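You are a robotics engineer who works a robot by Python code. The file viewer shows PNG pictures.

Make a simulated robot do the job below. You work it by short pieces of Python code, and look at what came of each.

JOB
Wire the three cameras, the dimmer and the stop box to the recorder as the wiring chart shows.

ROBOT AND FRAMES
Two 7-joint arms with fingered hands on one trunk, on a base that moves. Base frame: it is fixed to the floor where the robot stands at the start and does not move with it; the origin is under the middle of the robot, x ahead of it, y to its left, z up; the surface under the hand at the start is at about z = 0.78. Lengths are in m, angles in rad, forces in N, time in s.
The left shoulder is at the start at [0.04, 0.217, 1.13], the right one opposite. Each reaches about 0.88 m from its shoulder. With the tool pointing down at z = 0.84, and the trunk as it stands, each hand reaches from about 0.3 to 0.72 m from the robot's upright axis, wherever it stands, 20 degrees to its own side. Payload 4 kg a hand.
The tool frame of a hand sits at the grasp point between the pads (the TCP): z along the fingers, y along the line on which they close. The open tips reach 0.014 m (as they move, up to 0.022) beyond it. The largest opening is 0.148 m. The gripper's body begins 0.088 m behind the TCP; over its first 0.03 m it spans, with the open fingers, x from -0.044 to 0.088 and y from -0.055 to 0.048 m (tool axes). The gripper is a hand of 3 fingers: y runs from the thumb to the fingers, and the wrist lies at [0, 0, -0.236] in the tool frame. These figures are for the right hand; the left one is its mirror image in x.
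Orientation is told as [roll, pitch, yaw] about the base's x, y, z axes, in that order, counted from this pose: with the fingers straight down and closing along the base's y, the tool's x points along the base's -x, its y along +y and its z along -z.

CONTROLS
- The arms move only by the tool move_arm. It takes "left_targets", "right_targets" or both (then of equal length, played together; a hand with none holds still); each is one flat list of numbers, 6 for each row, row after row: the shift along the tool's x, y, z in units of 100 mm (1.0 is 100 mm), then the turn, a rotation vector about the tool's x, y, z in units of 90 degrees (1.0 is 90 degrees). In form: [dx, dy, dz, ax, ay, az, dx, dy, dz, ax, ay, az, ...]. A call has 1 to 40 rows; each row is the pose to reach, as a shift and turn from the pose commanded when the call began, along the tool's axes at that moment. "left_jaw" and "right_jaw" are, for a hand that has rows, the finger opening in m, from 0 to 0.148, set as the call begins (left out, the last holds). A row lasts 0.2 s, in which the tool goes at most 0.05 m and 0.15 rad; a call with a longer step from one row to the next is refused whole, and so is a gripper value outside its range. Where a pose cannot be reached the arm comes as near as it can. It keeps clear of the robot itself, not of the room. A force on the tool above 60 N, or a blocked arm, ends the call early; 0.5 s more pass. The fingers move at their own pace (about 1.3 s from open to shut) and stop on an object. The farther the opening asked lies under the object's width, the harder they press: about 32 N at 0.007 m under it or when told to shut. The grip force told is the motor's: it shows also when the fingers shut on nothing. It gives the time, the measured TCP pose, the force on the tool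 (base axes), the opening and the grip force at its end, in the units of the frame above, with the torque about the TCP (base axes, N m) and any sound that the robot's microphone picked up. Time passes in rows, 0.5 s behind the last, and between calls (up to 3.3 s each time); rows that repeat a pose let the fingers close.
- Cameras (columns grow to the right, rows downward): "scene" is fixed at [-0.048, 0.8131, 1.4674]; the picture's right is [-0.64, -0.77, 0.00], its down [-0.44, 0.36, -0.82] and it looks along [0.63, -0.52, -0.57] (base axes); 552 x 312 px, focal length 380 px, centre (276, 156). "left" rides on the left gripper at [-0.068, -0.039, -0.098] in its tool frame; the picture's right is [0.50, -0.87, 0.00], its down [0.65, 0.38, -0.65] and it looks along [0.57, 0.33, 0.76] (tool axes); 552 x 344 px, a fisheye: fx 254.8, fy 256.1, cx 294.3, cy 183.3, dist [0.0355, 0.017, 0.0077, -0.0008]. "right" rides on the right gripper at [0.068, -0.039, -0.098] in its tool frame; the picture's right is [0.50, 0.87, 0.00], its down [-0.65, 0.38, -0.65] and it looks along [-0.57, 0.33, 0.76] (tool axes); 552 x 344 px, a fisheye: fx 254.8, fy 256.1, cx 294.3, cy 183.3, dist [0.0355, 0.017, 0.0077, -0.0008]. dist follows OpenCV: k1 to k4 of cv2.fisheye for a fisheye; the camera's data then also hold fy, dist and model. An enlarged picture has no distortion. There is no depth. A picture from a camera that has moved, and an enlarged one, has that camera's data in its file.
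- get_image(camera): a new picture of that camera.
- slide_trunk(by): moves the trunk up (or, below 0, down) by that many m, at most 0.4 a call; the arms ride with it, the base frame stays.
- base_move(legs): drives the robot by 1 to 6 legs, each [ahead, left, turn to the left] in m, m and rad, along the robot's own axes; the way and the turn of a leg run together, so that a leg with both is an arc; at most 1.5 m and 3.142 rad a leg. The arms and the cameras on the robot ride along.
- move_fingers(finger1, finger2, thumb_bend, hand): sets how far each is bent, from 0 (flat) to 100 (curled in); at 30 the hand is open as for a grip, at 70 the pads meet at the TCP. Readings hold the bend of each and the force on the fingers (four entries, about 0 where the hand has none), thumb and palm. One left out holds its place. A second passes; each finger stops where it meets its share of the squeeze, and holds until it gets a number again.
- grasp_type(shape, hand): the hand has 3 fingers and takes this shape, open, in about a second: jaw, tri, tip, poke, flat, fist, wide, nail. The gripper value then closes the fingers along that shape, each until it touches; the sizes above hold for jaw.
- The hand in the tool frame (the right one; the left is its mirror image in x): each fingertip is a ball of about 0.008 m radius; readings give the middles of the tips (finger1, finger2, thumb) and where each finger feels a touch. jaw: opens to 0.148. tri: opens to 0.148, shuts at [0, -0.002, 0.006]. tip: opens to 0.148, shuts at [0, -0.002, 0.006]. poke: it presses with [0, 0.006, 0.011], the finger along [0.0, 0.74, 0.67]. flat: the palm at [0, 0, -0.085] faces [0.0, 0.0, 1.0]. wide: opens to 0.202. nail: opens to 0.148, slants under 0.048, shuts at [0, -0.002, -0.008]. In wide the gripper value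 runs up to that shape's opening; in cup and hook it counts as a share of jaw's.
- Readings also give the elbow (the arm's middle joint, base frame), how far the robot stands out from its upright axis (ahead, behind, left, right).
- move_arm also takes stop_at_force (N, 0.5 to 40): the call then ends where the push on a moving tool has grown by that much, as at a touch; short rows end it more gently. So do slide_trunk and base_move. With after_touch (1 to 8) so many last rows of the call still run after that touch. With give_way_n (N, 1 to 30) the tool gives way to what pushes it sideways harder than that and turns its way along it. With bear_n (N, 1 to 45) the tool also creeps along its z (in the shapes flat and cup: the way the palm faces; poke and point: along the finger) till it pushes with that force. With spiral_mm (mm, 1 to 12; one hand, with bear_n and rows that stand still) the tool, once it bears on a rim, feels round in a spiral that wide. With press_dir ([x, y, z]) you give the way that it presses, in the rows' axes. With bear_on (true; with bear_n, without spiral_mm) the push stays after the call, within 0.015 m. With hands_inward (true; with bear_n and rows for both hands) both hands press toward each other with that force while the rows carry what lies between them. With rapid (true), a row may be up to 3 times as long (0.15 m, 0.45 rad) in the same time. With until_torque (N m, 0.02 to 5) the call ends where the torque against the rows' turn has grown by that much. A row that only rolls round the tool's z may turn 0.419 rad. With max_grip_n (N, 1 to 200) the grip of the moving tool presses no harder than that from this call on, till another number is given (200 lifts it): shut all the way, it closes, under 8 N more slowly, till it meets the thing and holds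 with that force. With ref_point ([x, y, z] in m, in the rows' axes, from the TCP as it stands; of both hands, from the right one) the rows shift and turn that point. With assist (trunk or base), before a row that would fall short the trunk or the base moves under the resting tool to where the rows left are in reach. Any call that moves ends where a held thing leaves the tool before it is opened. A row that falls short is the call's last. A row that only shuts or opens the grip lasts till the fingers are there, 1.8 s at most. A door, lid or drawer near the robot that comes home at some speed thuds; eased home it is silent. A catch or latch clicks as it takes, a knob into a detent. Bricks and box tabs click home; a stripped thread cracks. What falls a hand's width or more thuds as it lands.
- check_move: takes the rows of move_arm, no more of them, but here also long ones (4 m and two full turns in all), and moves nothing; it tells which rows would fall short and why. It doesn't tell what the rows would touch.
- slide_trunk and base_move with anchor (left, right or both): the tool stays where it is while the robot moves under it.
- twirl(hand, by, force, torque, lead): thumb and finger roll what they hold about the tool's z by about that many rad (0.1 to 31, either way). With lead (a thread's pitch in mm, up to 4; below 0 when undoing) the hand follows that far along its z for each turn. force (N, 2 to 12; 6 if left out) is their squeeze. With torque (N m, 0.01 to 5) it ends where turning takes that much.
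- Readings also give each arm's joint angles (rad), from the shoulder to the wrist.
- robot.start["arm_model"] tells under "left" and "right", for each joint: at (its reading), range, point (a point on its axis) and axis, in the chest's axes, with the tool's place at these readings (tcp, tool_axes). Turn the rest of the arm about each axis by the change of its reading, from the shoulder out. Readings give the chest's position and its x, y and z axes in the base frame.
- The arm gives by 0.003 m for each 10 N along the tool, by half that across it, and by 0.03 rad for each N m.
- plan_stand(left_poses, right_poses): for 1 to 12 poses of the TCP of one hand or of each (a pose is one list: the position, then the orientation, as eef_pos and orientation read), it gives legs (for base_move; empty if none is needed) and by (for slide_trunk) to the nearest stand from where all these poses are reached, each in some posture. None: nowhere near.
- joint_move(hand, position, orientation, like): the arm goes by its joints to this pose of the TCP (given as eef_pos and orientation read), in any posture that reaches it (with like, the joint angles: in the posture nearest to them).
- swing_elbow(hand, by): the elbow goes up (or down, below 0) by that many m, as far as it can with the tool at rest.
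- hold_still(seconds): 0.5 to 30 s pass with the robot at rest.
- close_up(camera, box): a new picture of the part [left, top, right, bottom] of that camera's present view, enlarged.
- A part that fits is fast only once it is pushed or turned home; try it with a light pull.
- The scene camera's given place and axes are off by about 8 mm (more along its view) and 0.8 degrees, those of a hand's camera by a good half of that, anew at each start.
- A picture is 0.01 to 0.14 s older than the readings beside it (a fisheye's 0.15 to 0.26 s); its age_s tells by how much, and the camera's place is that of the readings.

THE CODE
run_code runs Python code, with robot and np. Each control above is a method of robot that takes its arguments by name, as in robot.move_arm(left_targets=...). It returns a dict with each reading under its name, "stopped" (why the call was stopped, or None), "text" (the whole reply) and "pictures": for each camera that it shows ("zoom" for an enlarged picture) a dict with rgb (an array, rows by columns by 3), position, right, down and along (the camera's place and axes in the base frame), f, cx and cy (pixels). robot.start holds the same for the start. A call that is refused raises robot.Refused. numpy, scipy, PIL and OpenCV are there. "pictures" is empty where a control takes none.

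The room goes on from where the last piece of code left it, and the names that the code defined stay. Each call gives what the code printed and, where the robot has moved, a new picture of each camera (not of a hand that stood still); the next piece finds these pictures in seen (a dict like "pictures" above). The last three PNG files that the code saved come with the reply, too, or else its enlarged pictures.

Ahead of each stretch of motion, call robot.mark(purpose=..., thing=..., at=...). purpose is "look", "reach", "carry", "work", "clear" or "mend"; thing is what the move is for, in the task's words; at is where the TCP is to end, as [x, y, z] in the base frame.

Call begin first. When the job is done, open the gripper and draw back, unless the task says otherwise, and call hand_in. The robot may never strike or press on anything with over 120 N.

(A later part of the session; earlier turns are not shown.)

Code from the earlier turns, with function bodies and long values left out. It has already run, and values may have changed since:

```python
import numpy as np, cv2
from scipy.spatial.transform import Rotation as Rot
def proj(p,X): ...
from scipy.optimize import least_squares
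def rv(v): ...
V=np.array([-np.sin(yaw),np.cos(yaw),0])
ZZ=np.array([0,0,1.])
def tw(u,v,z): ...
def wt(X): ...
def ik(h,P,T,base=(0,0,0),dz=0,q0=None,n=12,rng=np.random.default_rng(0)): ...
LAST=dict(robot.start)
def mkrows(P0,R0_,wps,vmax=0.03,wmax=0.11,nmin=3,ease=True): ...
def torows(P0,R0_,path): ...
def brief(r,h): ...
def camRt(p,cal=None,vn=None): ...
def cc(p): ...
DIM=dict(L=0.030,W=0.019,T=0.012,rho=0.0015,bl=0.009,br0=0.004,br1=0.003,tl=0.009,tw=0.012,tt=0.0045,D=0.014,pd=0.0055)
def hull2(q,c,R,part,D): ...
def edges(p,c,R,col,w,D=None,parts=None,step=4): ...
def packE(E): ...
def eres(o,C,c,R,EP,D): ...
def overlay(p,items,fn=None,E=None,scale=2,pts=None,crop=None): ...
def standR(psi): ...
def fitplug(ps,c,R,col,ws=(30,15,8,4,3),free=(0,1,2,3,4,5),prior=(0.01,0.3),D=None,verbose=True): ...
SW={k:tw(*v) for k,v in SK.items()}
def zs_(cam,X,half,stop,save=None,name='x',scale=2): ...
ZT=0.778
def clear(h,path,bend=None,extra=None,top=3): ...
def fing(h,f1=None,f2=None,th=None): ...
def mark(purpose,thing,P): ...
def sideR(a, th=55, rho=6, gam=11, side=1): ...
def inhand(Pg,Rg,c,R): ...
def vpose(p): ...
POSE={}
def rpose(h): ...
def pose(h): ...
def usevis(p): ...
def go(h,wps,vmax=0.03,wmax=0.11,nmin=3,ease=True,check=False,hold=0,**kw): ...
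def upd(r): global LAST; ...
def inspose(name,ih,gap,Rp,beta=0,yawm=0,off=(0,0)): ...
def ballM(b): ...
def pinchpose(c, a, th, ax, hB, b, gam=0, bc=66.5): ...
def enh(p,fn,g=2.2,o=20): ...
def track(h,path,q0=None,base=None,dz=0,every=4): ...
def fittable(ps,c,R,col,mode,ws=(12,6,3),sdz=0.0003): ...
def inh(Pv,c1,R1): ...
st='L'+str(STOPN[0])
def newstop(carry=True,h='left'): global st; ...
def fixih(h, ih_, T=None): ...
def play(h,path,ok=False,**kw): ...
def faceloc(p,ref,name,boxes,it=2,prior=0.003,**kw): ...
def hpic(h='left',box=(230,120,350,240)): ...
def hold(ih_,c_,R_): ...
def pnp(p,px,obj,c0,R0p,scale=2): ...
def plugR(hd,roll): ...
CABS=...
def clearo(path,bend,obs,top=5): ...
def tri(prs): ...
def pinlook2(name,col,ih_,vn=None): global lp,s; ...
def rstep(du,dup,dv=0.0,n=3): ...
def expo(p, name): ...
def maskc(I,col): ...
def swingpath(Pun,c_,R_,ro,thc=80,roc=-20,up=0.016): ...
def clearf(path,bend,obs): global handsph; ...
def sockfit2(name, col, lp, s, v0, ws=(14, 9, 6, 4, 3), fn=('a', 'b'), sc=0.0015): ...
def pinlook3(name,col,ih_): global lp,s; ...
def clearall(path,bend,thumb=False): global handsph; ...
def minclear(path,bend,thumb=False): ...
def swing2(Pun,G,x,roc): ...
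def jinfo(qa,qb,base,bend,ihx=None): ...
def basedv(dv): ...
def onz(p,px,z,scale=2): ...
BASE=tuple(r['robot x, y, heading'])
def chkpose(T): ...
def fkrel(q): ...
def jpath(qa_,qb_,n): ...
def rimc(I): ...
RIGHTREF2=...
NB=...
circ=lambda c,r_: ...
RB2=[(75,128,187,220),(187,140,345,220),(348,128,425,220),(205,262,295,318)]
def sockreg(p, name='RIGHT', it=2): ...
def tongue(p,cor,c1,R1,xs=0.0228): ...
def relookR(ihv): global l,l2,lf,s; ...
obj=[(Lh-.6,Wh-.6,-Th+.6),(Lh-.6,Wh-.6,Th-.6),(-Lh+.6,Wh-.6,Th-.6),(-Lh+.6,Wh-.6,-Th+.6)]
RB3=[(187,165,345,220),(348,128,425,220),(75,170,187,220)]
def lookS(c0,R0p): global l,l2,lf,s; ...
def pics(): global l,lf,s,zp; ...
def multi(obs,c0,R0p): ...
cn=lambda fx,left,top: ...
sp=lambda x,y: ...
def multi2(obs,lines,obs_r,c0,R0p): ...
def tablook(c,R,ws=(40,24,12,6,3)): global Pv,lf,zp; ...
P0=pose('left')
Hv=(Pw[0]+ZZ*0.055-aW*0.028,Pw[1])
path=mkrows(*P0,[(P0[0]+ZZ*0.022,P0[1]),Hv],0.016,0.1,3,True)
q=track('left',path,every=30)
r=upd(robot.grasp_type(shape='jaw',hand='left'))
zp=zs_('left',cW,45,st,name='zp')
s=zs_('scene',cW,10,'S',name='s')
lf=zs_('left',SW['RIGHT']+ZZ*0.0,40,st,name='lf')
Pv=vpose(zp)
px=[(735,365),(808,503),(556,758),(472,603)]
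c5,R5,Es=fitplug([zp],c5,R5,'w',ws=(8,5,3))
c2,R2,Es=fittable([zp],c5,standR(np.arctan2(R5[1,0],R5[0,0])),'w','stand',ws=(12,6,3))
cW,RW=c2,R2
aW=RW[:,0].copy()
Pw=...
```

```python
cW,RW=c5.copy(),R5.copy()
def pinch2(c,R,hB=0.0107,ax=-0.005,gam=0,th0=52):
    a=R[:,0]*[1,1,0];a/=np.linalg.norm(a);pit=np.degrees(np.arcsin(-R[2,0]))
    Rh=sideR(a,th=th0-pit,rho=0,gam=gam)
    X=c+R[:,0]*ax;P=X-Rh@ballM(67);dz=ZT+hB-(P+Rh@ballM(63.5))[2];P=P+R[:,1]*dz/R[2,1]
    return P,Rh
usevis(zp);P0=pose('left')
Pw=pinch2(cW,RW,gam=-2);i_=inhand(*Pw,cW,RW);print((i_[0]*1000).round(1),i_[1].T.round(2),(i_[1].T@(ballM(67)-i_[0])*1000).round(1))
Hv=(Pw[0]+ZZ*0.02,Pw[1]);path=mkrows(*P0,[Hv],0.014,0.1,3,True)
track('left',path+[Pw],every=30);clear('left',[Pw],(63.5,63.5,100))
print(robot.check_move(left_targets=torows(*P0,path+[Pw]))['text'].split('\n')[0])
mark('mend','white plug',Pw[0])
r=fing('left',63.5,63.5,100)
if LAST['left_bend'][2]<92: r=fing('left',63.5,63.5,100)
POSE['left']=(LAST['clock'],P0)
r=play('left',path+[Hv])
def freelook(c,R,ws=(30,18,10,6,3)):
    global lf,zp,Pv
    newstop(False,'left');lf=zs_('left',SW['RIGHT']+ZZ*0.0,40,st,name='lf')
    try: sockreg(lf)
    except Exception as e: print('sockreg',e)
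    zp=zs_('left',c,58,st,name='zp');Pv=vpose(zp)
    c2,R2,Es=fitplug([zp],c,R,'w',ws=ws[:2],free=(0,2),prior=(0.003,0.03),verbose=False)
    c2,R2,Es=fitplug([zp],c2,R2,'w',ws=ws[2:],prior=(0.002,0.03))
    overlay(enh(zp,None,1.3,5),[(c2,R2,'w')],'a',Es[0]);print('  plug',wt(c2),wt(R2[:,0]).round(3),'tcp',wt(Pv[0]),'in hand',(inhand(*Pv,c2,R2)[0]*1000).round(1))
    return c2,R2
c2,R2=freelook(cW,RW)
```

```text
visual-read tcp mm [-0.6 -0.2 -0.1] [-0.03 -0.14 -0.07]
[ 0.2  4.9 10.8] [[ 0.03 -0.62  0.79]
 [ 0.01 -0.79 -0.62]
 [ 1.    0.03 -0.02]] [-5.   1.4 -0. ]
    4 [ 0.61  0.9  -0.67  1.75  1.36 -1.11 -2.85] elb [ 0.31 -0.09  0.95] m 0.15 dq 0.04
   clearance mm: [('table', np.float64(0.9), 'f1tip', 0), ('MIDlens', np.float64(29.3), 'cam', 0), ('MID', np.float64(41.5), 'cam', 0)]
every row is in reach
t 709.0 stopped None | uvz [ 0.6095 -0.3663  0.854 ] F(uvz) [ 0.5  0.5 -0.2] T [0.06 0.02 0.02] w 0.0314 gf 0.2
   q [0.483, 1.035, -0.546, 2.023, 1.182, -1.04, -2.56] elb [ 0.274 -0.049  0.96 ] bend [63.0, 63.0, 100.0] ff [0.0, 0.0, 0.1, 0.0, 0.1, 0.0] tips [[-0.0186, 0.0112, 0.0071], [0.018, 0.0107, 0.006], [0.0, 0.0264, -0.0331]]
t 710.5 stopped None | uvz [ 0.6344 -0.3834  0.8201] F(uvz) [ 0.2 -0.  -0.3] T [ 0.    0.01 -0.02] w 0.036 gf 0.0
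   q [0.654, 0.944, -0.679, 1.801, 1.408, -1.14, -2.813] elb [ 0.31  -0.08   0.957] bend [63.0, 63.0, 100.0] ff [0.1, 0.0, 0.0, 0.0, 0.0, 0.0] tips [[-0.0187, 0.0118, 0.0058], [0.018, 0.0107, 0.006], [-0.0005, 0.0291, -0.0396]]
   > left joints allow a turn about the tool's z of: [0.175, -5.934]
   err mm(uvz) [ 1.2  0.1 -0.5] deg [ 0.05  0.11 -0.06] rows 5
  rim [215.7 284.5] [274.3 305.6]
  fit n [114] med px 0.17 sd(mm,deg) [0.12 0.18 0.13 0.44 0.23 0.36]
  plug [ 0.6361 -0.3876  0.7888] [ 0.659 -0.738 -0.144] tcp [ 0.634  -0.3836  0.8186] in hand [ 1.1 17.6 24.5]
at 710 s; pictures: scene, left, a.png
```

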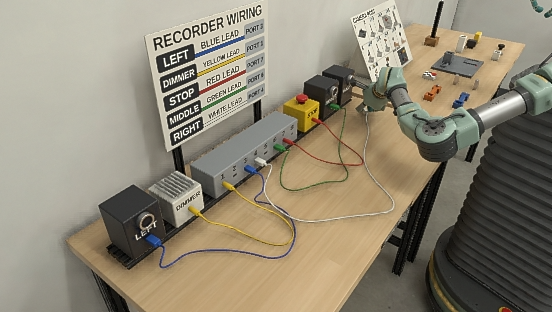

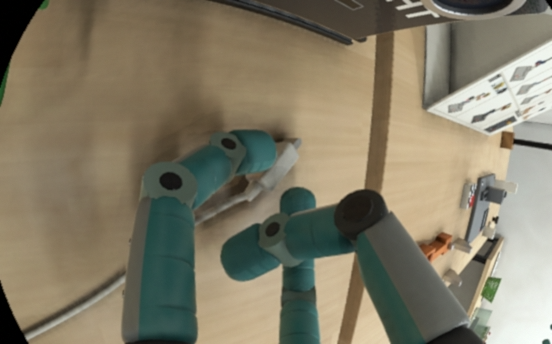

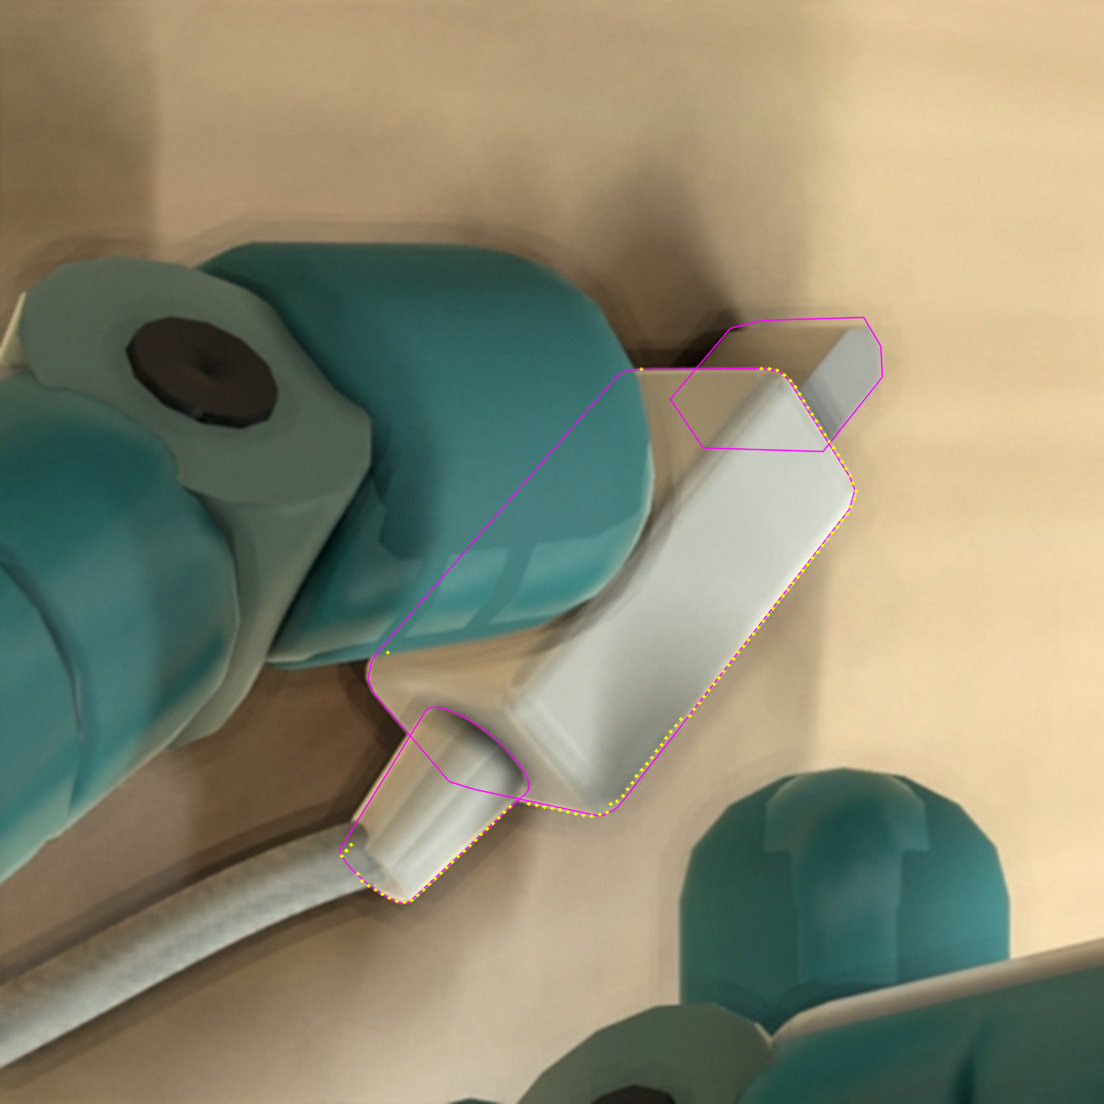

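```python
cW=(cW+c2)/2;RW=Rot.from_matrix([RW,R2]).mean().as_matrix()
usevis(zp)
Pw=pinch2(cW,RW,hB=0.0112,gam=-2);print((inhand(*Pw,cW,RW)[0]*1000).round(1),wt(Pw[0]))
mark('mend','white plug',Pw[0])
r=go('left',[Pw],vmax=0.007,hold=2)
newstop(False,'left');zp=zs_('left',cW,58,st,name='zp');Pv=vpose(zp)
c2,R2,Es=fitplug([zp],cW,RW,'w',ws=(40,24),free=(0,1,2),prior=(0.003,0.03),verbose=False)
c2,R2,Es=fitplug([zp],c2,R2,'w',ws=(10,6,3),prior=(0.002,0.03))
overlay(enh(zp,None,1.3,5),[(c2,R2,'w')],'a',Es[0]);ih0=inh(Pv,c2,R2)
print(wt(c2),wt(R2[:,0]),[(b,(ih0[1].T@(ballM(b)-ih0[0])*1000).round(1)) for b in (63.5,67)],LAST['left_finger forces'],wt(np.array(LAST['left_mean force'])))
```

```text
visual-read tcp mm [-0.4 -0.3 -1.5] [ 0.02  0.06 -0.05]
[ 0.1  5.5 11.3] [ 0.6331 -0.3842  0.8011]
t 711.6 stopped None | uvz [ 0.6325 -0.3832  0.8022] F(uvz) [-0.4  1.5 -0.3] T [-0.02  0.   -0.02] w 0.0361 gf 0.0
   q [0.627, 0.93, -0.686, 1.789, 1.365, -1.115, -2.817] elb [ 0.307 -0.083  0.948] bend [63.0, 63.0, 100.0] ff [0.1, 0.1, 0.1, 0.0, 0.0, 0.1] tips [[-0.0187, 0.0118, 0.0058], [0.018, 0.0107, 0.006], [-0.0005, 0.0291, -0.0396]]
   > left joints allow a turn about the tool's z of: [0.175, -5.934]
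   err mm(uvz) [-1.1  0.8 -0.3] deg [-0.06 -0.19 -0.14] rows 5
  fit n [138] med px 0.30 sd(mm,deg) [0.1  0.16 0.15 0.44 0.2  0.36]
  in hand mm [ 0.4  5.6 14. ] axis [ 0.035 -0.627  0.778] thick [ 0.999 -0.007 -0.05 ]
  touch [None, array([-15.3, -18.6,   4.5]), None] tips [array([-11. ,   1. , -18.7]), array([-8.9,  0.4, 17.9]), array([-56.5,  15.3,   1.6])]
[ 0.636  -0.3872  0.7872] [ 0.6629 -0.7376 -0.1281] [(63.5, array([-9.3,  1.3, -0. ])), (67, array([-7.1,  4. , -0. ]))] [0.1, 0.1, 0.1, 0.0, 0.0, 0.1] [0.469 0.412 0.2  ]
at 712 s; pictures: scene, left, a.png
```

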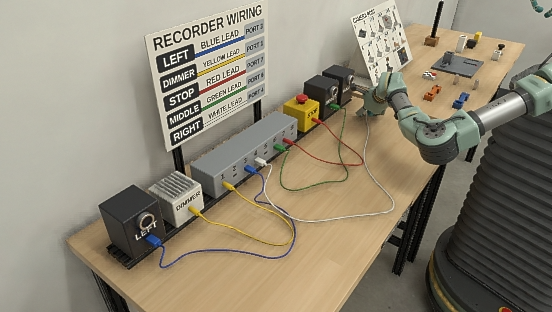

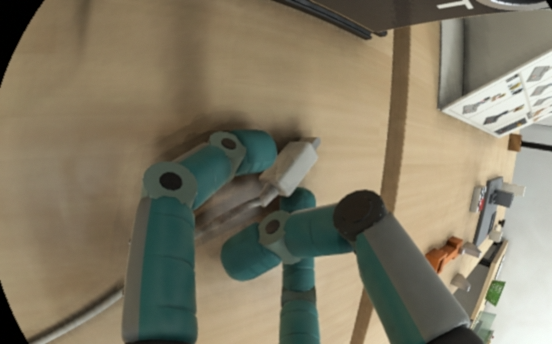

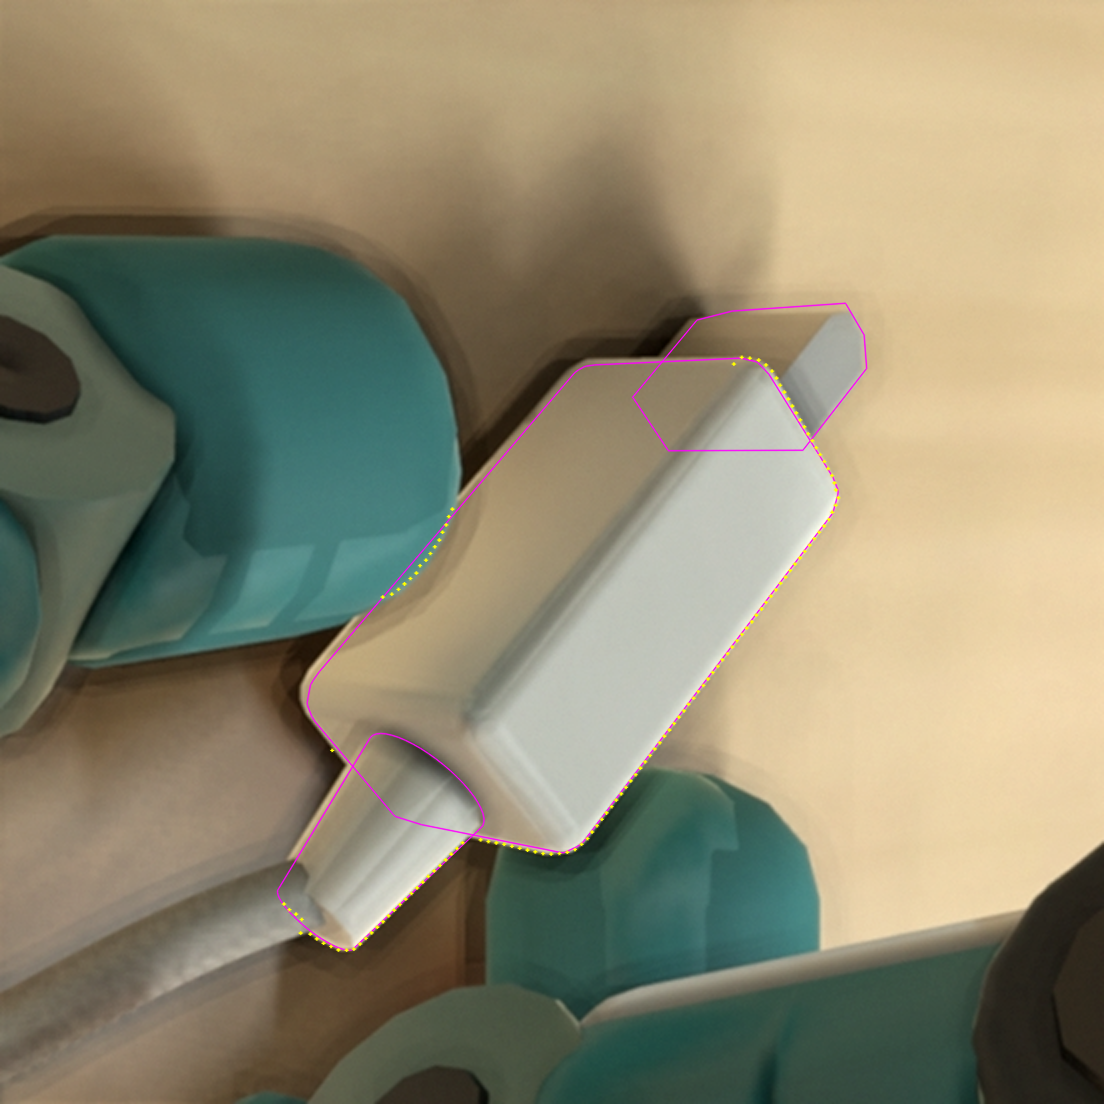

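```python
def wmask(p,c,R,grow=2):
    # let the outline search use the model's own silhouette, minus the green fingers, as the plug's mask
    q=cc(p);M=np.zeros(p['rgb'].shape[:2],np.uint8)
    for k in('box','boot'): cv2.fillConvexPoly(M,np.round(hull2(q,c,R,k,DIM)).astype(np.int32),1)
    M=cv2.dilate(M,np.ones((2*grow+1,2*grow+1),np.uint8));I=p['rgb'].astype(float)
    G=((I[...,1]>I[...,0]*1.25)).astype(np.uint8);G=cv2.dilate(G,np.ones((19,19),np.uint8))
    p['mw']=(M*(1-G)).astype(np.float32)
def fitw(p,c,R,it=2):
    for _ in range(it):
        wmask(p,c,R,4);c,R,Es=fitplug([p],c,R,'w',ws=(6,4,3),prior=(0.003,0.05),verbose=_==it-1)
    return c,R,Es
c3,R3,Es=fitw(zp,c2,R2)
overlay(enh(zp,None,1.3,5),[(c3,R3,'w')],'a',Es[0]);ih0=inhand(*Pv,c3,R3);print((ih0[0]*1000).round(1),ih0[1].T.round(3))
print(wt(c3),wt(R3[:,0]),[(b,(ih0[1].T@(ballM(b)-ih0[0])*1000).round(1)) for b in (63.5,67)])
lowest=(c3[2]-abs(R3[2,0])*0.013-abs(R3[2,1])*0.0065-0.002);print('ball over table',((Pv[0]+Pv[1]@ballM(63.5))[2]-lowest)*1000)
```

```text
fit n [178] med px 0.28 sd(mm,deg) [0.05 0.08 0.05 0.24 0.19 0.25]
[-0.6  5.1 12.8] [[ 0.052 -0.604  0.795]
 [-0.001 -0.797 -0.605]
 [ 0.999  0.031 -0.041]]
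[ 0.6364 -0.3862  0.7885] [ 0.6476 -0.7458 -0.1565] [(63.5, array([-8.5, -0.1,  1.1])), (67, array([-6.5,  2.6,  1. ]))]
ball over table 11.704213060140578
at 712 s; pictures: a.png
```

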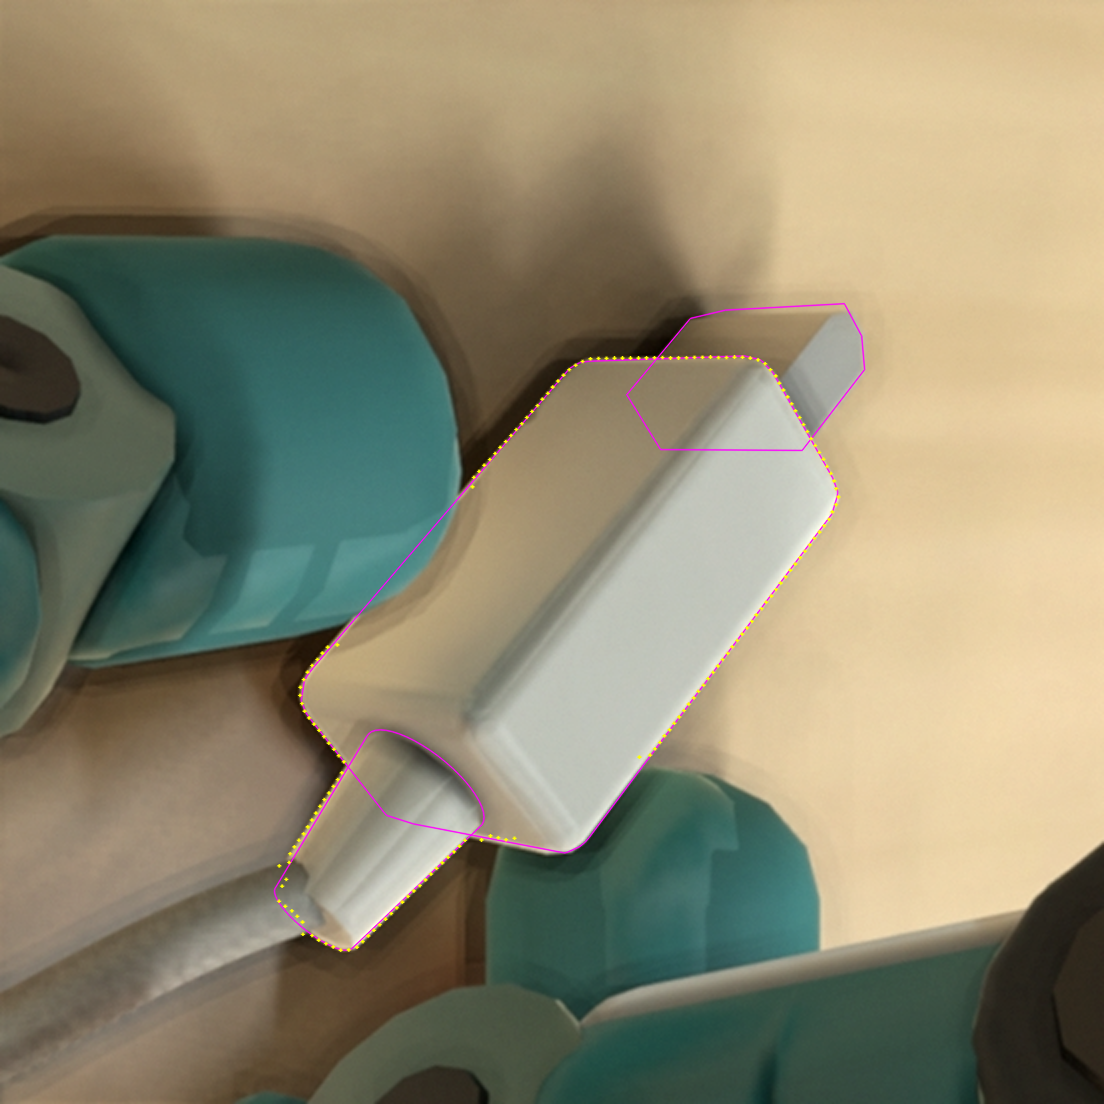

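```python
mark('reach','white plug',Pv[0])
r=fing('left',69.5,69.5);print(r.get('left_touch'))
newstop(False,'left');zp=hpic();Pv=vpose(zp)
c0,R0p=Pv[0]+Pv[1]@(ih0[0]+np.array([0,-0.004,0.0008])),Pv[1]@ih0[1]
c2,R2,Es=fitplug([zp],c0,R0p,'w',ws=(40,24,14),prior=(0.003,0.04),verbose=False)
c2,R2,Es=fitplug([zp],c2,R2,'w',ws=(10,6,3),prior=(0.002,0.03))
c3,R3,Es=fitw(zp,c2,R2)
overlay(enh(zp,None,1.3,5),[(c3,R3,'w')],'a',Es[0]);ih=inh(Pv,c3,R3);print(fixih('left',ih)[0]*1000)
```

```text
t 713.0 stopped None | uvz [ 0.6327 -0.3832  0.8021] F(uvz) [-0.4 -0.3 -0.1] T [-0.03 -0.01  0.  ] w 0.0379 gf 11.7
   q [0.627, 0.93, -0.686, 1.787, 1.367, -1.115, -2.819] elb [ 0.307 -0.083  0.948] bend [66.0, 68.0, 100.0] ff [11.6, 11.6, 0.0, 0.0, 0.0, 0.0] tips [[-0.0126, 0.0065, 0.0081], [0.0102, 0.0062, 0.0063], [-0.0001, 0.0292, -0.0376]]
[[-0.0061, 0.0059, 0.0063], [0.0048, 0.0057, 0.0071], None]
  fit n [114] med px 0.16 sd(mm,deg) [0.1  0.16 0.18 0.74 0.48 0.46]
  fit n [106] med px 0.46 sd(mm,deg) [0.12 0.18 0.19 0.58 0.49 0.49]
  in hand mm [ 6.6  4.3 24.5] axis [-0.023 -0.692  0.721] thick [0.985 0.107 0.134]
  touch [array([-14. ,   9.1, -14.8]), array([-13.5,  10.5,  -4. ]), None] tips [array([-13. ,   6.3, -20.9]), array([-14.6,  11.6,   1.3]), array([-61.9,  23.3, -12.3])]
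  slide -14.4 mm
[-0.887   0.1173 12.9612]
at 713 s; pictures: scene, a.png
```

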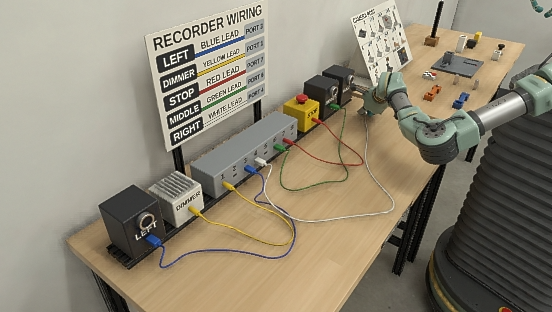

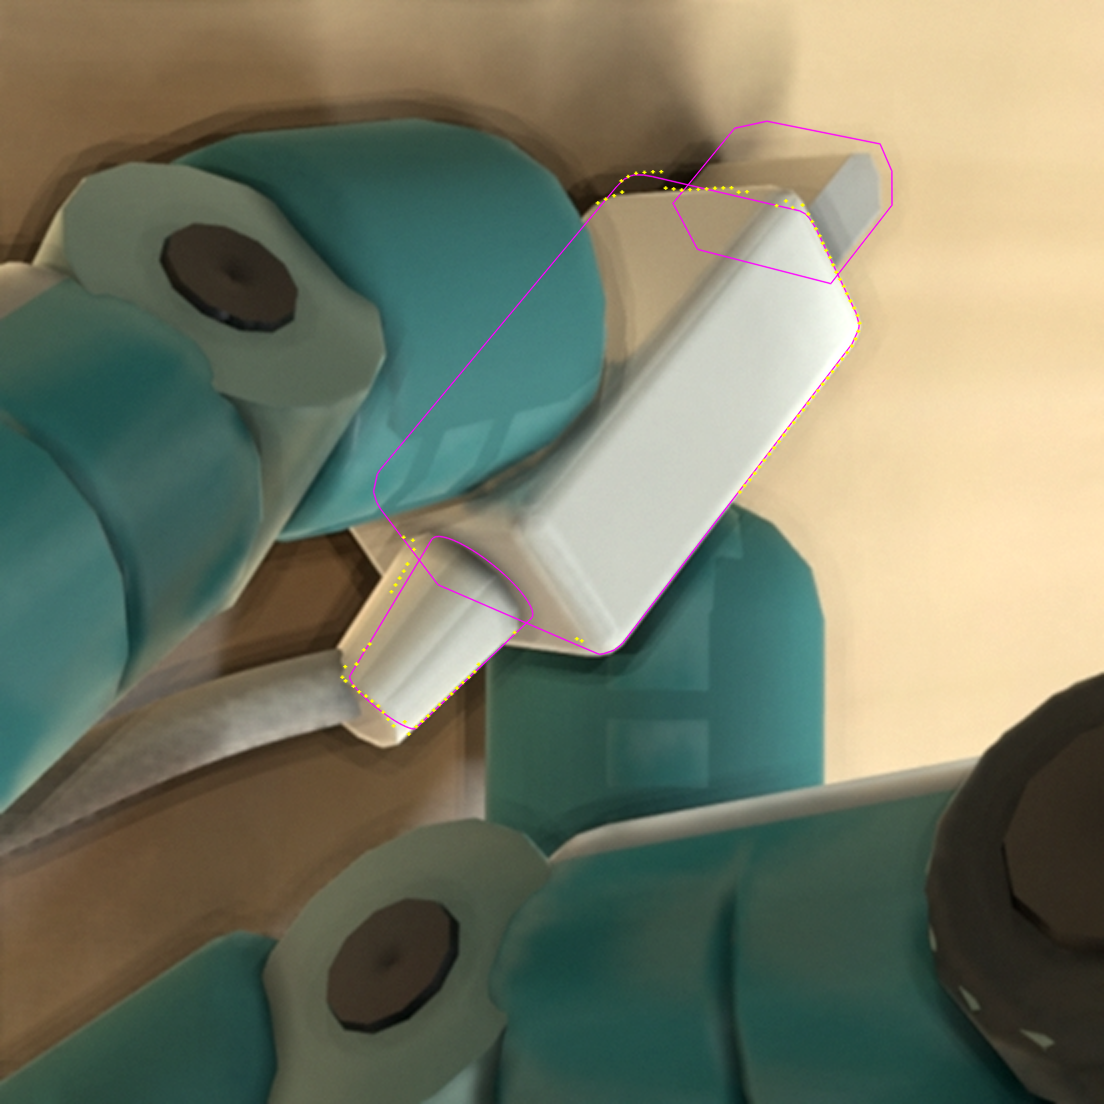

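```python
px=[(793,196),(856,325),(608,652),(525,520)]
c5,R5=pnp(zp,px,obj,c0,R0p)
zp.pop('mw',None);c3,R3,Es=fitw(zp,c5,R5)
overlay(enh(zp,None,1.3,5),[(c3,R3,'w')],'a',Es[0]);ih=inh(Pv,c3,R3);ih=fixih('left',ih);print(ih[0]*1000)
usevis(zp);P0=pose('left')
Rq=plugR(0,-1.0);Ti=inspose('RIGHT',ih,0.006,Rq,2.5);print('wrist',wt(Ti[0]-Ti[1][:,2]*0.236))
W1=(P0[0]+ZZ*0.014,P0[1]);W2=hold(ih,tw(0.648,-0.390,0.826),plugR(-28,-58));W3=hold(ih,tw(0.666,-0.392,0.842),rv(V*np.radians(2))@plugR(-8,-16));W4=inspose('RIGHT',ih,0.017,Rq,2.5,off=(0,0.001))
path=mkrows(*P0,[W1,W2,W3,W4,Ti],0.015,0.1,3,True);print(len(path))
clear('left',path[2:],(67,68,100),extra=NB,top=5);clearo(path,(67,68,100),CABS,2);track('left',path,every=6)
print(robot.check_move(left_targets=torows(*P0,path))['text'].split('\n')[0])
```

```text
pnp res 1.2
  fit n [114] med px 0.97 sd(mm,deg) [0.36 0.29 0.25 1.35 0.52 0.46]
  in hand mm [-1.4  0.4 13. ] axis [ 0.168 -0.449  0.878] thick [ 0.98   0.172 -0.099]
  touch [array([-9.1, -2.2, -3. ]), array([-6.5, -1.2,  7.6]), None] tips [array([-8.9, -4.2, -9.5]), array([-6.5, -0.7, 13. ]), array([-57.1,  -1.4,  11.2])]
  slide 4.8 mm
[ 1.0783  1.7964 16.831 ]
  visual-read tcp mm [-0.2  0.4 -0.9] [ 0.1   0.08 -0.05]
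wrist [ 0.4679 -0.5139  0.8234]
23
   clearance mm: [('nbtable', np.float64(-8.0), 'wrist', 20), ('table', np.float64(-0.0), 'f2base', 20), ('RIGHTlens', np.float64(30.0), 'f1tip', 20), ('RIGHT', np.float64(31.4), 'f2tip', 20), ('MIDlens', np.float64(33.4), 'cam', 0)]
   things mm: [('gcab', 52.4, 'f1prox', 0), ('r1cab', 60.8, 'f1pip', 0)]
    5 [ 0.47  0.85 -0.58  1.98  0.84 -1.17 -2.5 ] elb [ 0.28 -0.09  0.92] m 0.50 dq 0.22
    11 [ 0.3   0.53 -0.57  2.02 -0.04 -1.37 -2.34] elb [ 0.24 -0.18  0.83] m 0.50 dq 0.08
    17 [ 0.42  0.33 -0.74  1.73 -0.41 -1.68 -2.48] elb [ 0.27 -0.26  0.82] m 0.52 dq 0.06
    22 [ 0.52  0.25 -0.81  1.43 -0.54 -1.75 -2.5 ] elb [ 0.3  -0.29  0.83] m 0.50 dq 0.02
every row is in reach
at 713 s; pictures: scene, a.png
```

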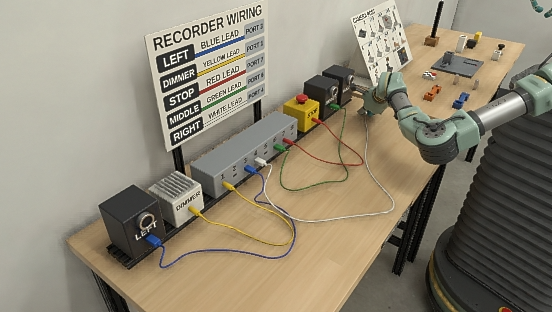

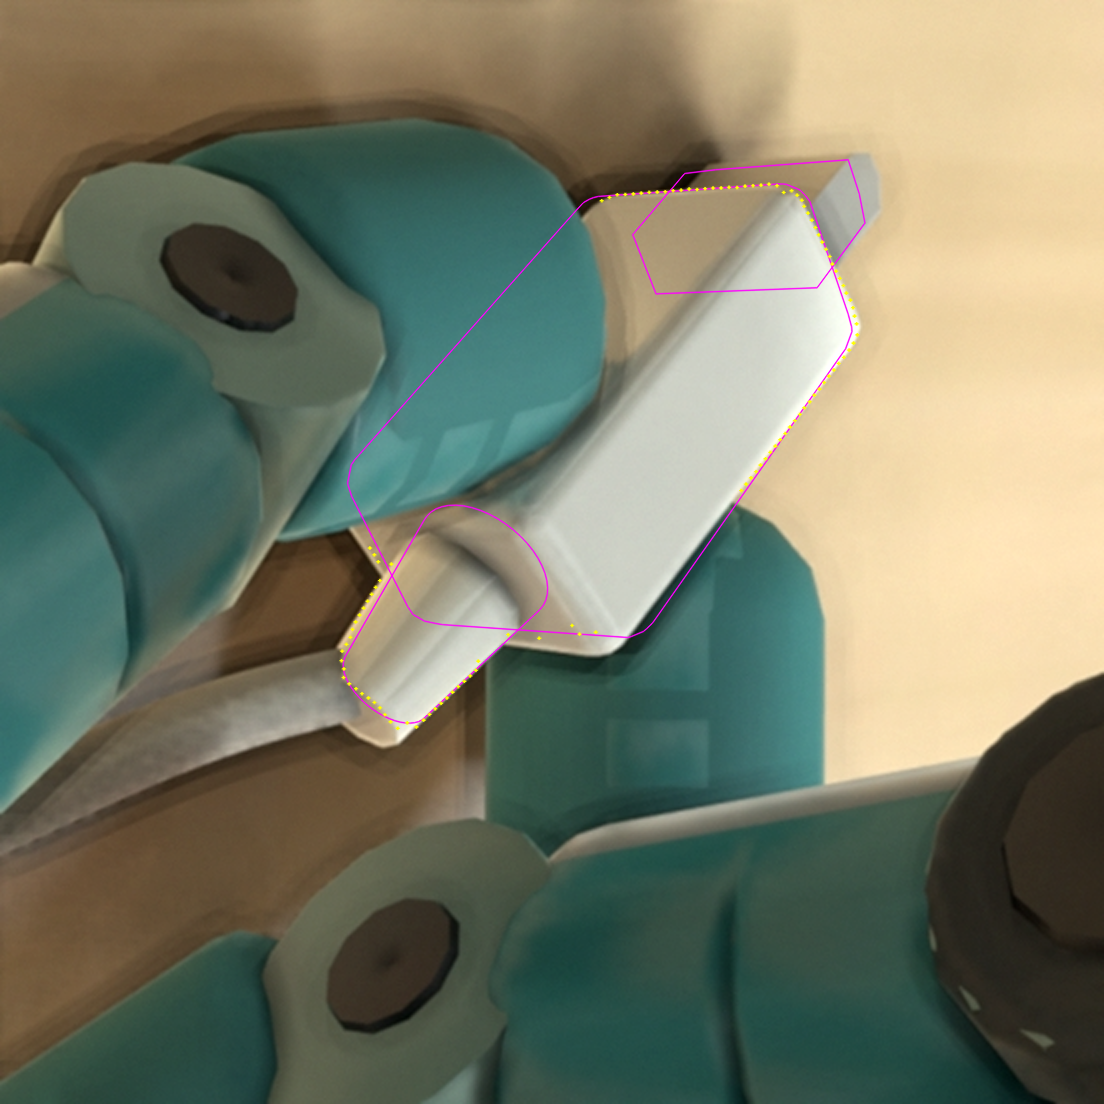

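```python
def fitw(p,c,R,ws=(6,4,3,3),prior=(0.003,0.05)):
    q=cc(p);I=p['rgb'].astype(float);G=(I[...,1]>I[...,0]*1.25);c0,R00=c.copy(),R.copy();o,C=camRt(p);H_,W_=G.shape
    for w in ws:
        M=np.zeros(G.shape,np.uint8)
        for k in('box','boot'): cv2.fillConvexPoly(M,np.round(hull2(q,c,R,k,DIM)).astype(np.int32),1)
        p['mw']=(cv2.dilate(M,np.ones((9,9),np.uint8))*(~G)).astype(np.float32);E=[]
        for k,m,e in edges(p,c,R,'w',w):
            n=m[:2]/np.linalg.norm(m[:2]);x_,y_=np.clip(np.round(e+n*5).astype(int),0,[W_-1,H_-1])
            if G[y_,x_] and n[0]+n[1]<0.3: continue            # the upper finger hides the plug there
            if k=='boot' and n@((proj(q,c-R[:,0]*0.02)[0]-proj(q,c)[0])/np.linalg.norm(proj(q,c-R[:,0]*0.02)[0]-proj(q,c)[0]))>0.5: continue
            E.append((k,m,e))
        EP=packE(E);px_=np.linalg.norm(c-o)/p['f'];un=lambda x:(c+R@x[:3]*0.001,R@rv(x[3:]*0.03))
        def f(x):
            c1,R1=un(x);return np.concatenate([eres(o,C,c1,R1,EP,DIM)/px_/max(0.7,w/6),(c1-c0)/prior[0],Rot.from_matrix(R00.T@R1).as_rotvec()/prior[1]])
        r_=least_squares(f,np.zeros(6),loss='cauchy');c,R=un(r_.x)
    print('  fitw n',len(E),'med %.2f'%(np.median(np.abs(r_.fun))*0.7));return c,R,[E]
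c3,R3,Es=fitw(zp,c5,R5)
overlay(enh(zp,None,1.3,5),[(c3,R3,'w')],'a',Es[0]);ih=inh(Pv,c3,R3);print(fixih('left',ih)[0]*1000)
print(inh(Pv,c5,R5)[0])
```

```text
fitw n 150 med 0.28
  in hand mm [ 0.3  1.7 14.8] axis [ 0.084 -0.582  0.809] thick [ 0.996  0.062 -0.059]
  touch [array([-9.8,  1.5, -5.6]), array([-8.1,  1.3,  5.2]), None] tips [array([ -9.3,  -0.2, -12.1]), array([-8.6,  1.5, 10.7]), array([-58.4,   8.3,   4.4])]
  slide -0.4 mm
[ 0.0715  1.6083 14.4843]
  in hand mm [ 3.3  3.3 19.9] axis [ 0.062 -0.609  0.791] thick [ 0.996  0.082 -0.015]
  touch [array([-12.9,   5.7,  -8.9]), array([-11.5,   6. ,   1.9]), None] tips [array([-12.3,   3.8, -15.4]), array([-12.1,   6.4,   7.3]), array([-61.4,  14.5,  -0.4])]
[0.0033 0.0033 0.0199]
at 713 s; pictures: a.png
```

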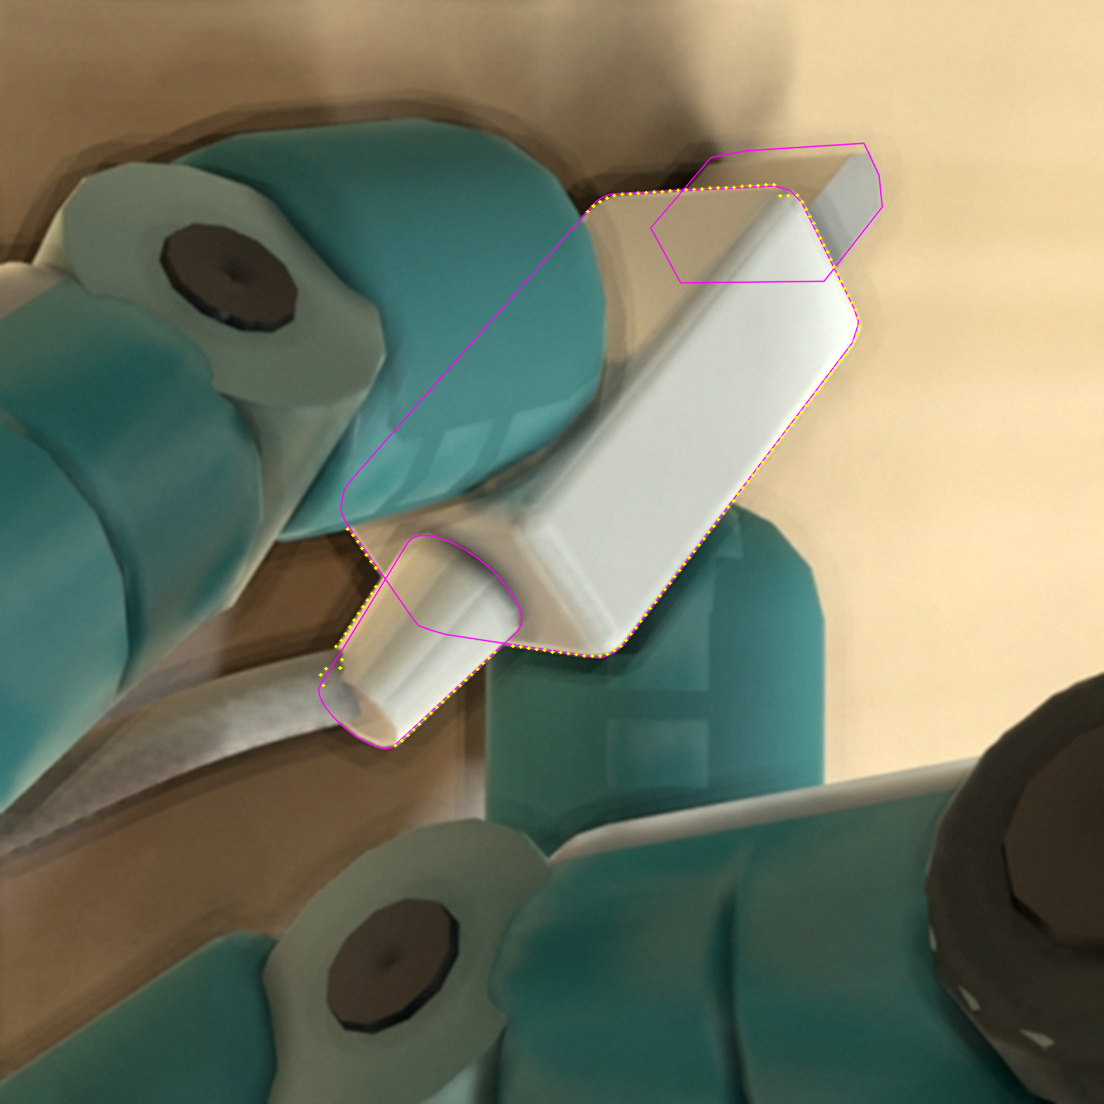

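```python
ih=fixih('left',inhand(*Pv,c3,R3))
usevis(zp);P0=pose('left')
for pit,ro in ((4.0,-2.0),(4.5,-2.5)):
    Rq=plugR(0,ro);Ti=inspose('RIGHT',ih,0.006,Rq,pit);print('wrist',wt(Ti[0]-Ti[1][:,2]*0.236))
W1=(P0[0]+ZZ*0.014,P0[1]);W2=hold(ih,tw(0.648,-0.390,0.826),rv(V*np.radians(4))@plugR(-28,-58));W3=hold(ih,tw(0.666,-0.392,0.842),rv(V*np.radians(5))@plugR(-8,-18));W4=inspose('RIGHT',ih,0.017,Rq,pit,off=(0,0.001))
path=mkrows(*P0,[W1,W2,W3,W4,Ti],0.015,0.1,3,True);print(len(path))
clear('left',path[2:],(67,68,100),extra=NB,top=5);q=track('left',path,every=4)
for q0 in ([0.81,0.3,-1.2,1.36,0.22,-2.37,-2.22],[1.0,0.35,-1.5,1.36,0.5,-2.37,-2.0]):
    s_=ik('left',*Ti,BASE,-0.004,q0=np.array(q0),n=1)[0];print(s_[0].round(2),wt(s_[1]).round(3))
```

```text
slide -0.4 mm
  visual-read tcp mm [-0.2  0.4 -0.9] [ 0.1   0.08 -0.05]
wrist [ 0.4882 -0.5418  0.8407]
wrist [ 0.4883 -0.5419  0.844 ]
22
   clearance mm: [('table', np.float64(9.0), 'f2pip', 19), ('nbtable', np.float64(12.6), 'wrist', 19), ('RIGHTlens', np.float64(26.4), 'f1tip', 19), ('RIGHT', np.float64(31.1), 'f2tip', 19), ('MIDlens', np.float64(33.6), 'cam', 0)]
    3 [ 0.63  0.91 -0.68  1.85  1.24 -1.16 -2.7 ] elb [ 0.31 -0.08  0.95] m 0.30 dq 0.11
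    7 [ 0.51  0.72 -0.67  2.05  0.59 -1.54 -2.31] elb [ 0.3  -0.13  0.89] m 0.47 dq 0.14
    11 [ 0.53  0.54 -0.77  1.98  0.3  -1.86 -2.28] elb [ 0.31 -0.19  0.86] m 0.53 dq 0.07
    15 [ 0.6   0.39 -0.91  1.76  0.08 -2.08 -2.33] elb [ 0.32 -0.25  0.86] m 0.67 dq 0.07
    19 [ 0.68  0.27 -1.03  1.4  -0.07 -2.17 -2.34] elb [ 0.34 -0.3   0.86] m 0.66 dq 0.07
    21 [ 0.71  0.27 -1.04  1.35 -0.07 -2.14 -2.34] elb [ 0.34 -0.3   0.87] m 0.66 dq 0.02
[ 0.81  0.31 -1.23  1.36  0.18 -2.29 -2.15] [ 0.367 -0.294  0.889]
[ 0.93  0.34 -1.44  1.36  0.47 -2.44 -1.92] [ 0.389 -0.291  0.918]
at 713 s; pictures: none, as the robot has not moved
```

```python
W2=hold(ih,tw(0.650,-0.391,0.832),rv(V*np.radians(4))@plugR(-24,-52))
path=mkrows(*P0,[W1,W2],0.015,0.1,3,True)
mark('carry','white plug',Ti[0])
r=play('left',path)
r=upd(robot.swing_elbow(hand='left',by=0.045));brief(r,'left');print(r.get('left_touch'))
newstop(False,'left');lf=zs_('left',SW['RIGHT']+ZZ*0.018,65,st,name='lf');faceloc(lf,RIGHTREF2,'RIGHT',RB3+RB2[3:]);sockreg(lf)
zp=hpic();Pv=vpose(zp)
c3,R3,Es=fitw(zp,Pv[0]+Pv[1]@ih[0],Pv[1]@ih[1],ws=(14,8,5,3,3))
overlay(enh(zp,None,1.3,5),[(c3,R3,'w')],'a',Es[0]);ih1=inh(Pv,c3,R3);print(fixih('left',ih1)[0]*1000)
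```

```text
t 715.8 stopped None | uvz [ 0.6371 -0.3944  0.8403] F(uvz) [-0.1 -1.  -0.6] T [ 0.01 -0.01  0.  ] w 0.0379 gf 11.7
   q [0.583, 0.667, -0.806, 2.066, 0.485, -1.798, -2.168] elb [ 0.318 -0.159  0.887] bend [66.0, 68.0, 100.0] ff [11.6, 11.7, 0.0, 0.0, 0.1, 0.0] tips [[-0.0126, 0.0065, 0.0081], [0.0102, 0.0062, 0.0063], [-0.0001, 0.0301, -0.0397]]
   > left joints allow a turn about the tool's z of: [1.92, -2.269]
   err mm(uvz) [-1.1 -1.3 -0.7] deg [0.05 0.04 0.4 ] rows 11
t 717.0 stopped None | uvz [ 0.637  -0.394   0.8408] F(uvz) [-1.   1.1 -0.3] T [-0.   -0.01  0.05] w 0.0377 gf 11.9
   q [0.731, 0.752, -1.026, 2.066, 0.545, -1.813, -1.984] elb [ 0.343 -0.142  0.921] bend [66.0, 68.0, 100.0] ff [11.5, 11.7, 0.1, 0.0, 0.0, 0.0] tips [[-0.0126, 0.0065, 0.0081], [0.0102, 0.0062, 0.0063], [0.0002, 0.0291, -0.0383]]
[[-0.0068, 0.0062, 0.0074], [0.0049, 0.0052, 0.0065], None]
  faceloc [0.78 0.53 0.86] res 0.7 [(1.0, 3.6, 7.2), (1.0, 4.2, 7.3), (1.0, 2.9, 6.8), (0.99, 2.9, 8.2)]
  faceloc [ 0.03 -0.01 -0.02] res 0.7 [(1.0, 0.1, -0.1), (1.0, -0.0, 0.3), (1.0, 0.2, -0.5), (0.98, -0.4, 0.4)]
  rim [215.2 284.8] [274.2 305.8]
  fitw n 116 med 1.45
  in hand mm [-1.8  1.8 13.3] axis [ 0.239 -0.356  0.903] thick [ 0.971  0.059 -0.233]
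  touch [array([-8.1, -1.8, -3.2]), array([-5.8, -0.9,  8.3]), None] tips [array([-9. , -2.2, -9. ]), array([-5. , -1.9, 13.5]), array([-55.9,  -7. ,  15.6])]
  slide 7.7 mm
[ 2.1743  4.1107 19.5538]
at 717 s; pictures: scene, left, a.png
```

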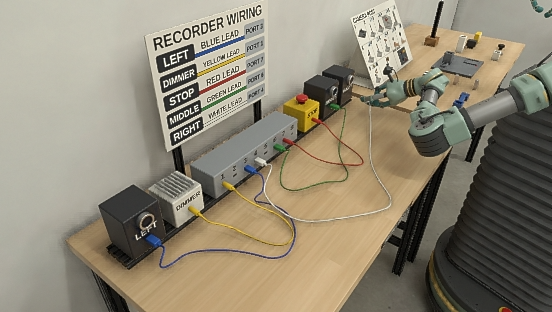

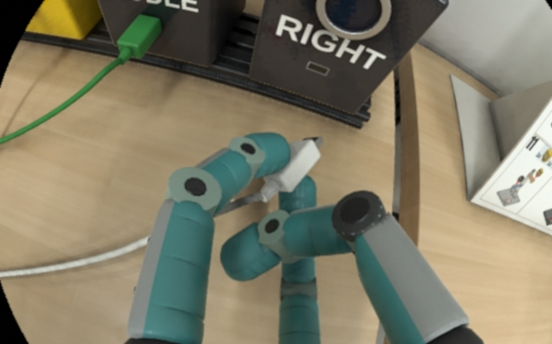

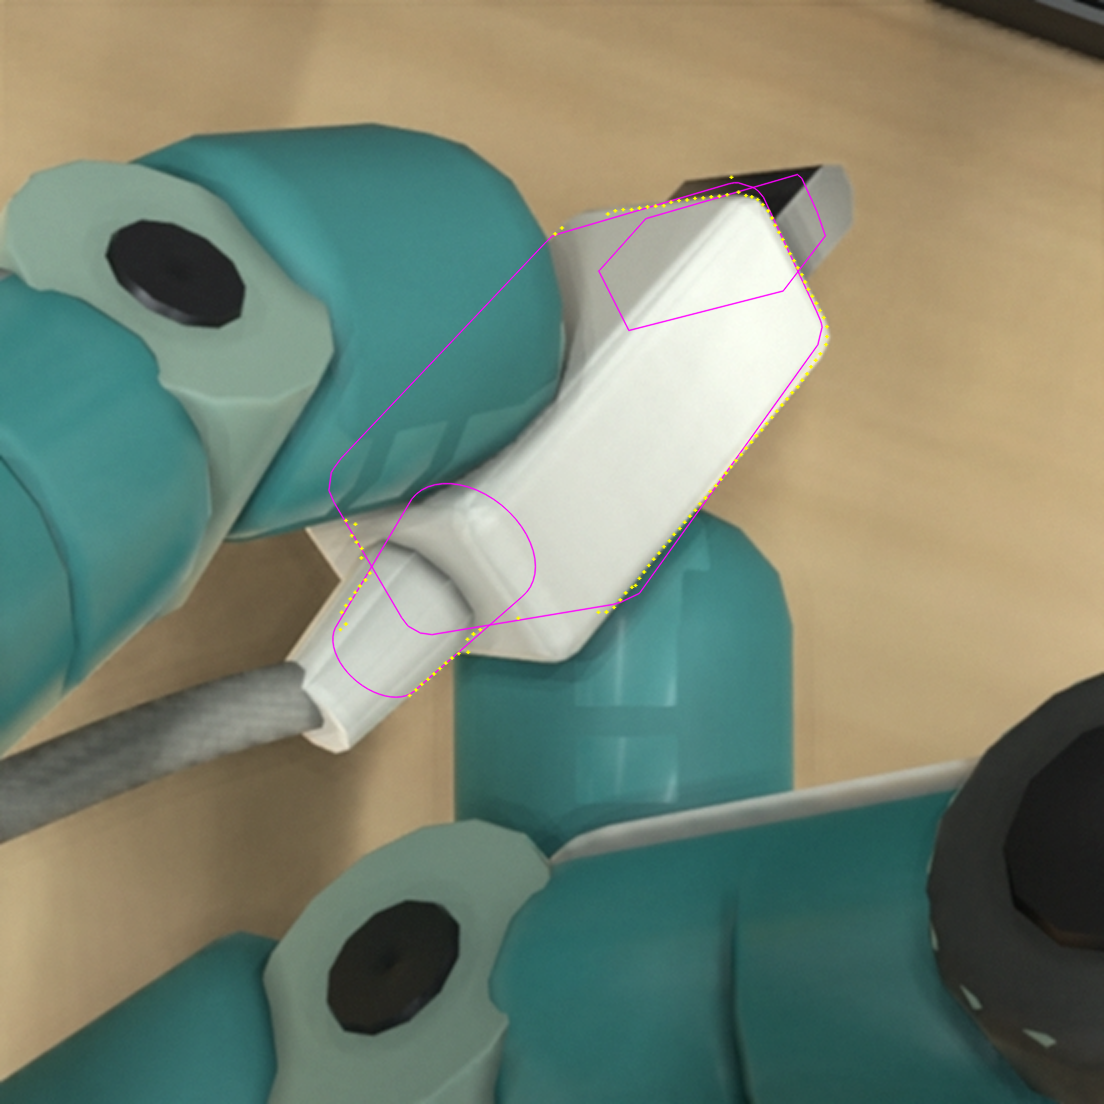

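```python
px=[(753,203),(826,338),(562,659),(472,512)]
c5,R5=pnp(zp,px,obj,Pv[0]+Pv[1]@ih[0],Pv[1]@ih[1])
i5=fixih('left',inhand(*Pv,c5,R5))
c3,R3,Es=fitw(zp,Pv[0]+Pv[1]@i5[0],R5,ws=(10,6,4,3,3))
overlay(enh(zp,None,1.3,5),[(c3,R3,'w')],'a',Es[0]);ih1=inh(Pv,c3,R3);ih1=fixih('left',ih1);print(ih1[0]*1000)
s=zs_('scene',c3,9,'S',name='s');s['stop']='SR';overlay(enh(s,None,1.3,5),[(c3,R3,'w')],'b')
for pit,ro in ((4.0,-2.0),(4.5,-2.5),(5,-3)):
    Rq=plugR(0,ro);Ti=inspose('RIGHT',ih1,0.006,Rq,pit);print('wrist',wt(Ti[0]-Ti[1][:,2]*0.236))
```

```text
pnp res 1.6
  slide -2.0 mm
  fitw n 154 med 0.25
  in hand mm [-0.6  3.6 14. ] axis [ 0.108 -0.596  0.796] thick [ 0.993  0.034 -0.109]
  touch [array([-7.5,  2.1, -5.3]), array([-6.3,  3. ,  6.4]), None] tips [array([ -7.7,   1.7, -11.1]), array([-6.5,  2.1, 11.7]), array([-56.7,  10.7,   7.4])]
  slide 1.2 mm
[-0.0063  3.9962 14.9986]
wrist [ 0.4916 -0.5472  0.8278]
wrist [ 0.4917 -0.5474  0.8311]
wrist [ 0.4918 -0.5475  0.8344]
at 717 s; pictures: a.png, b.png
```

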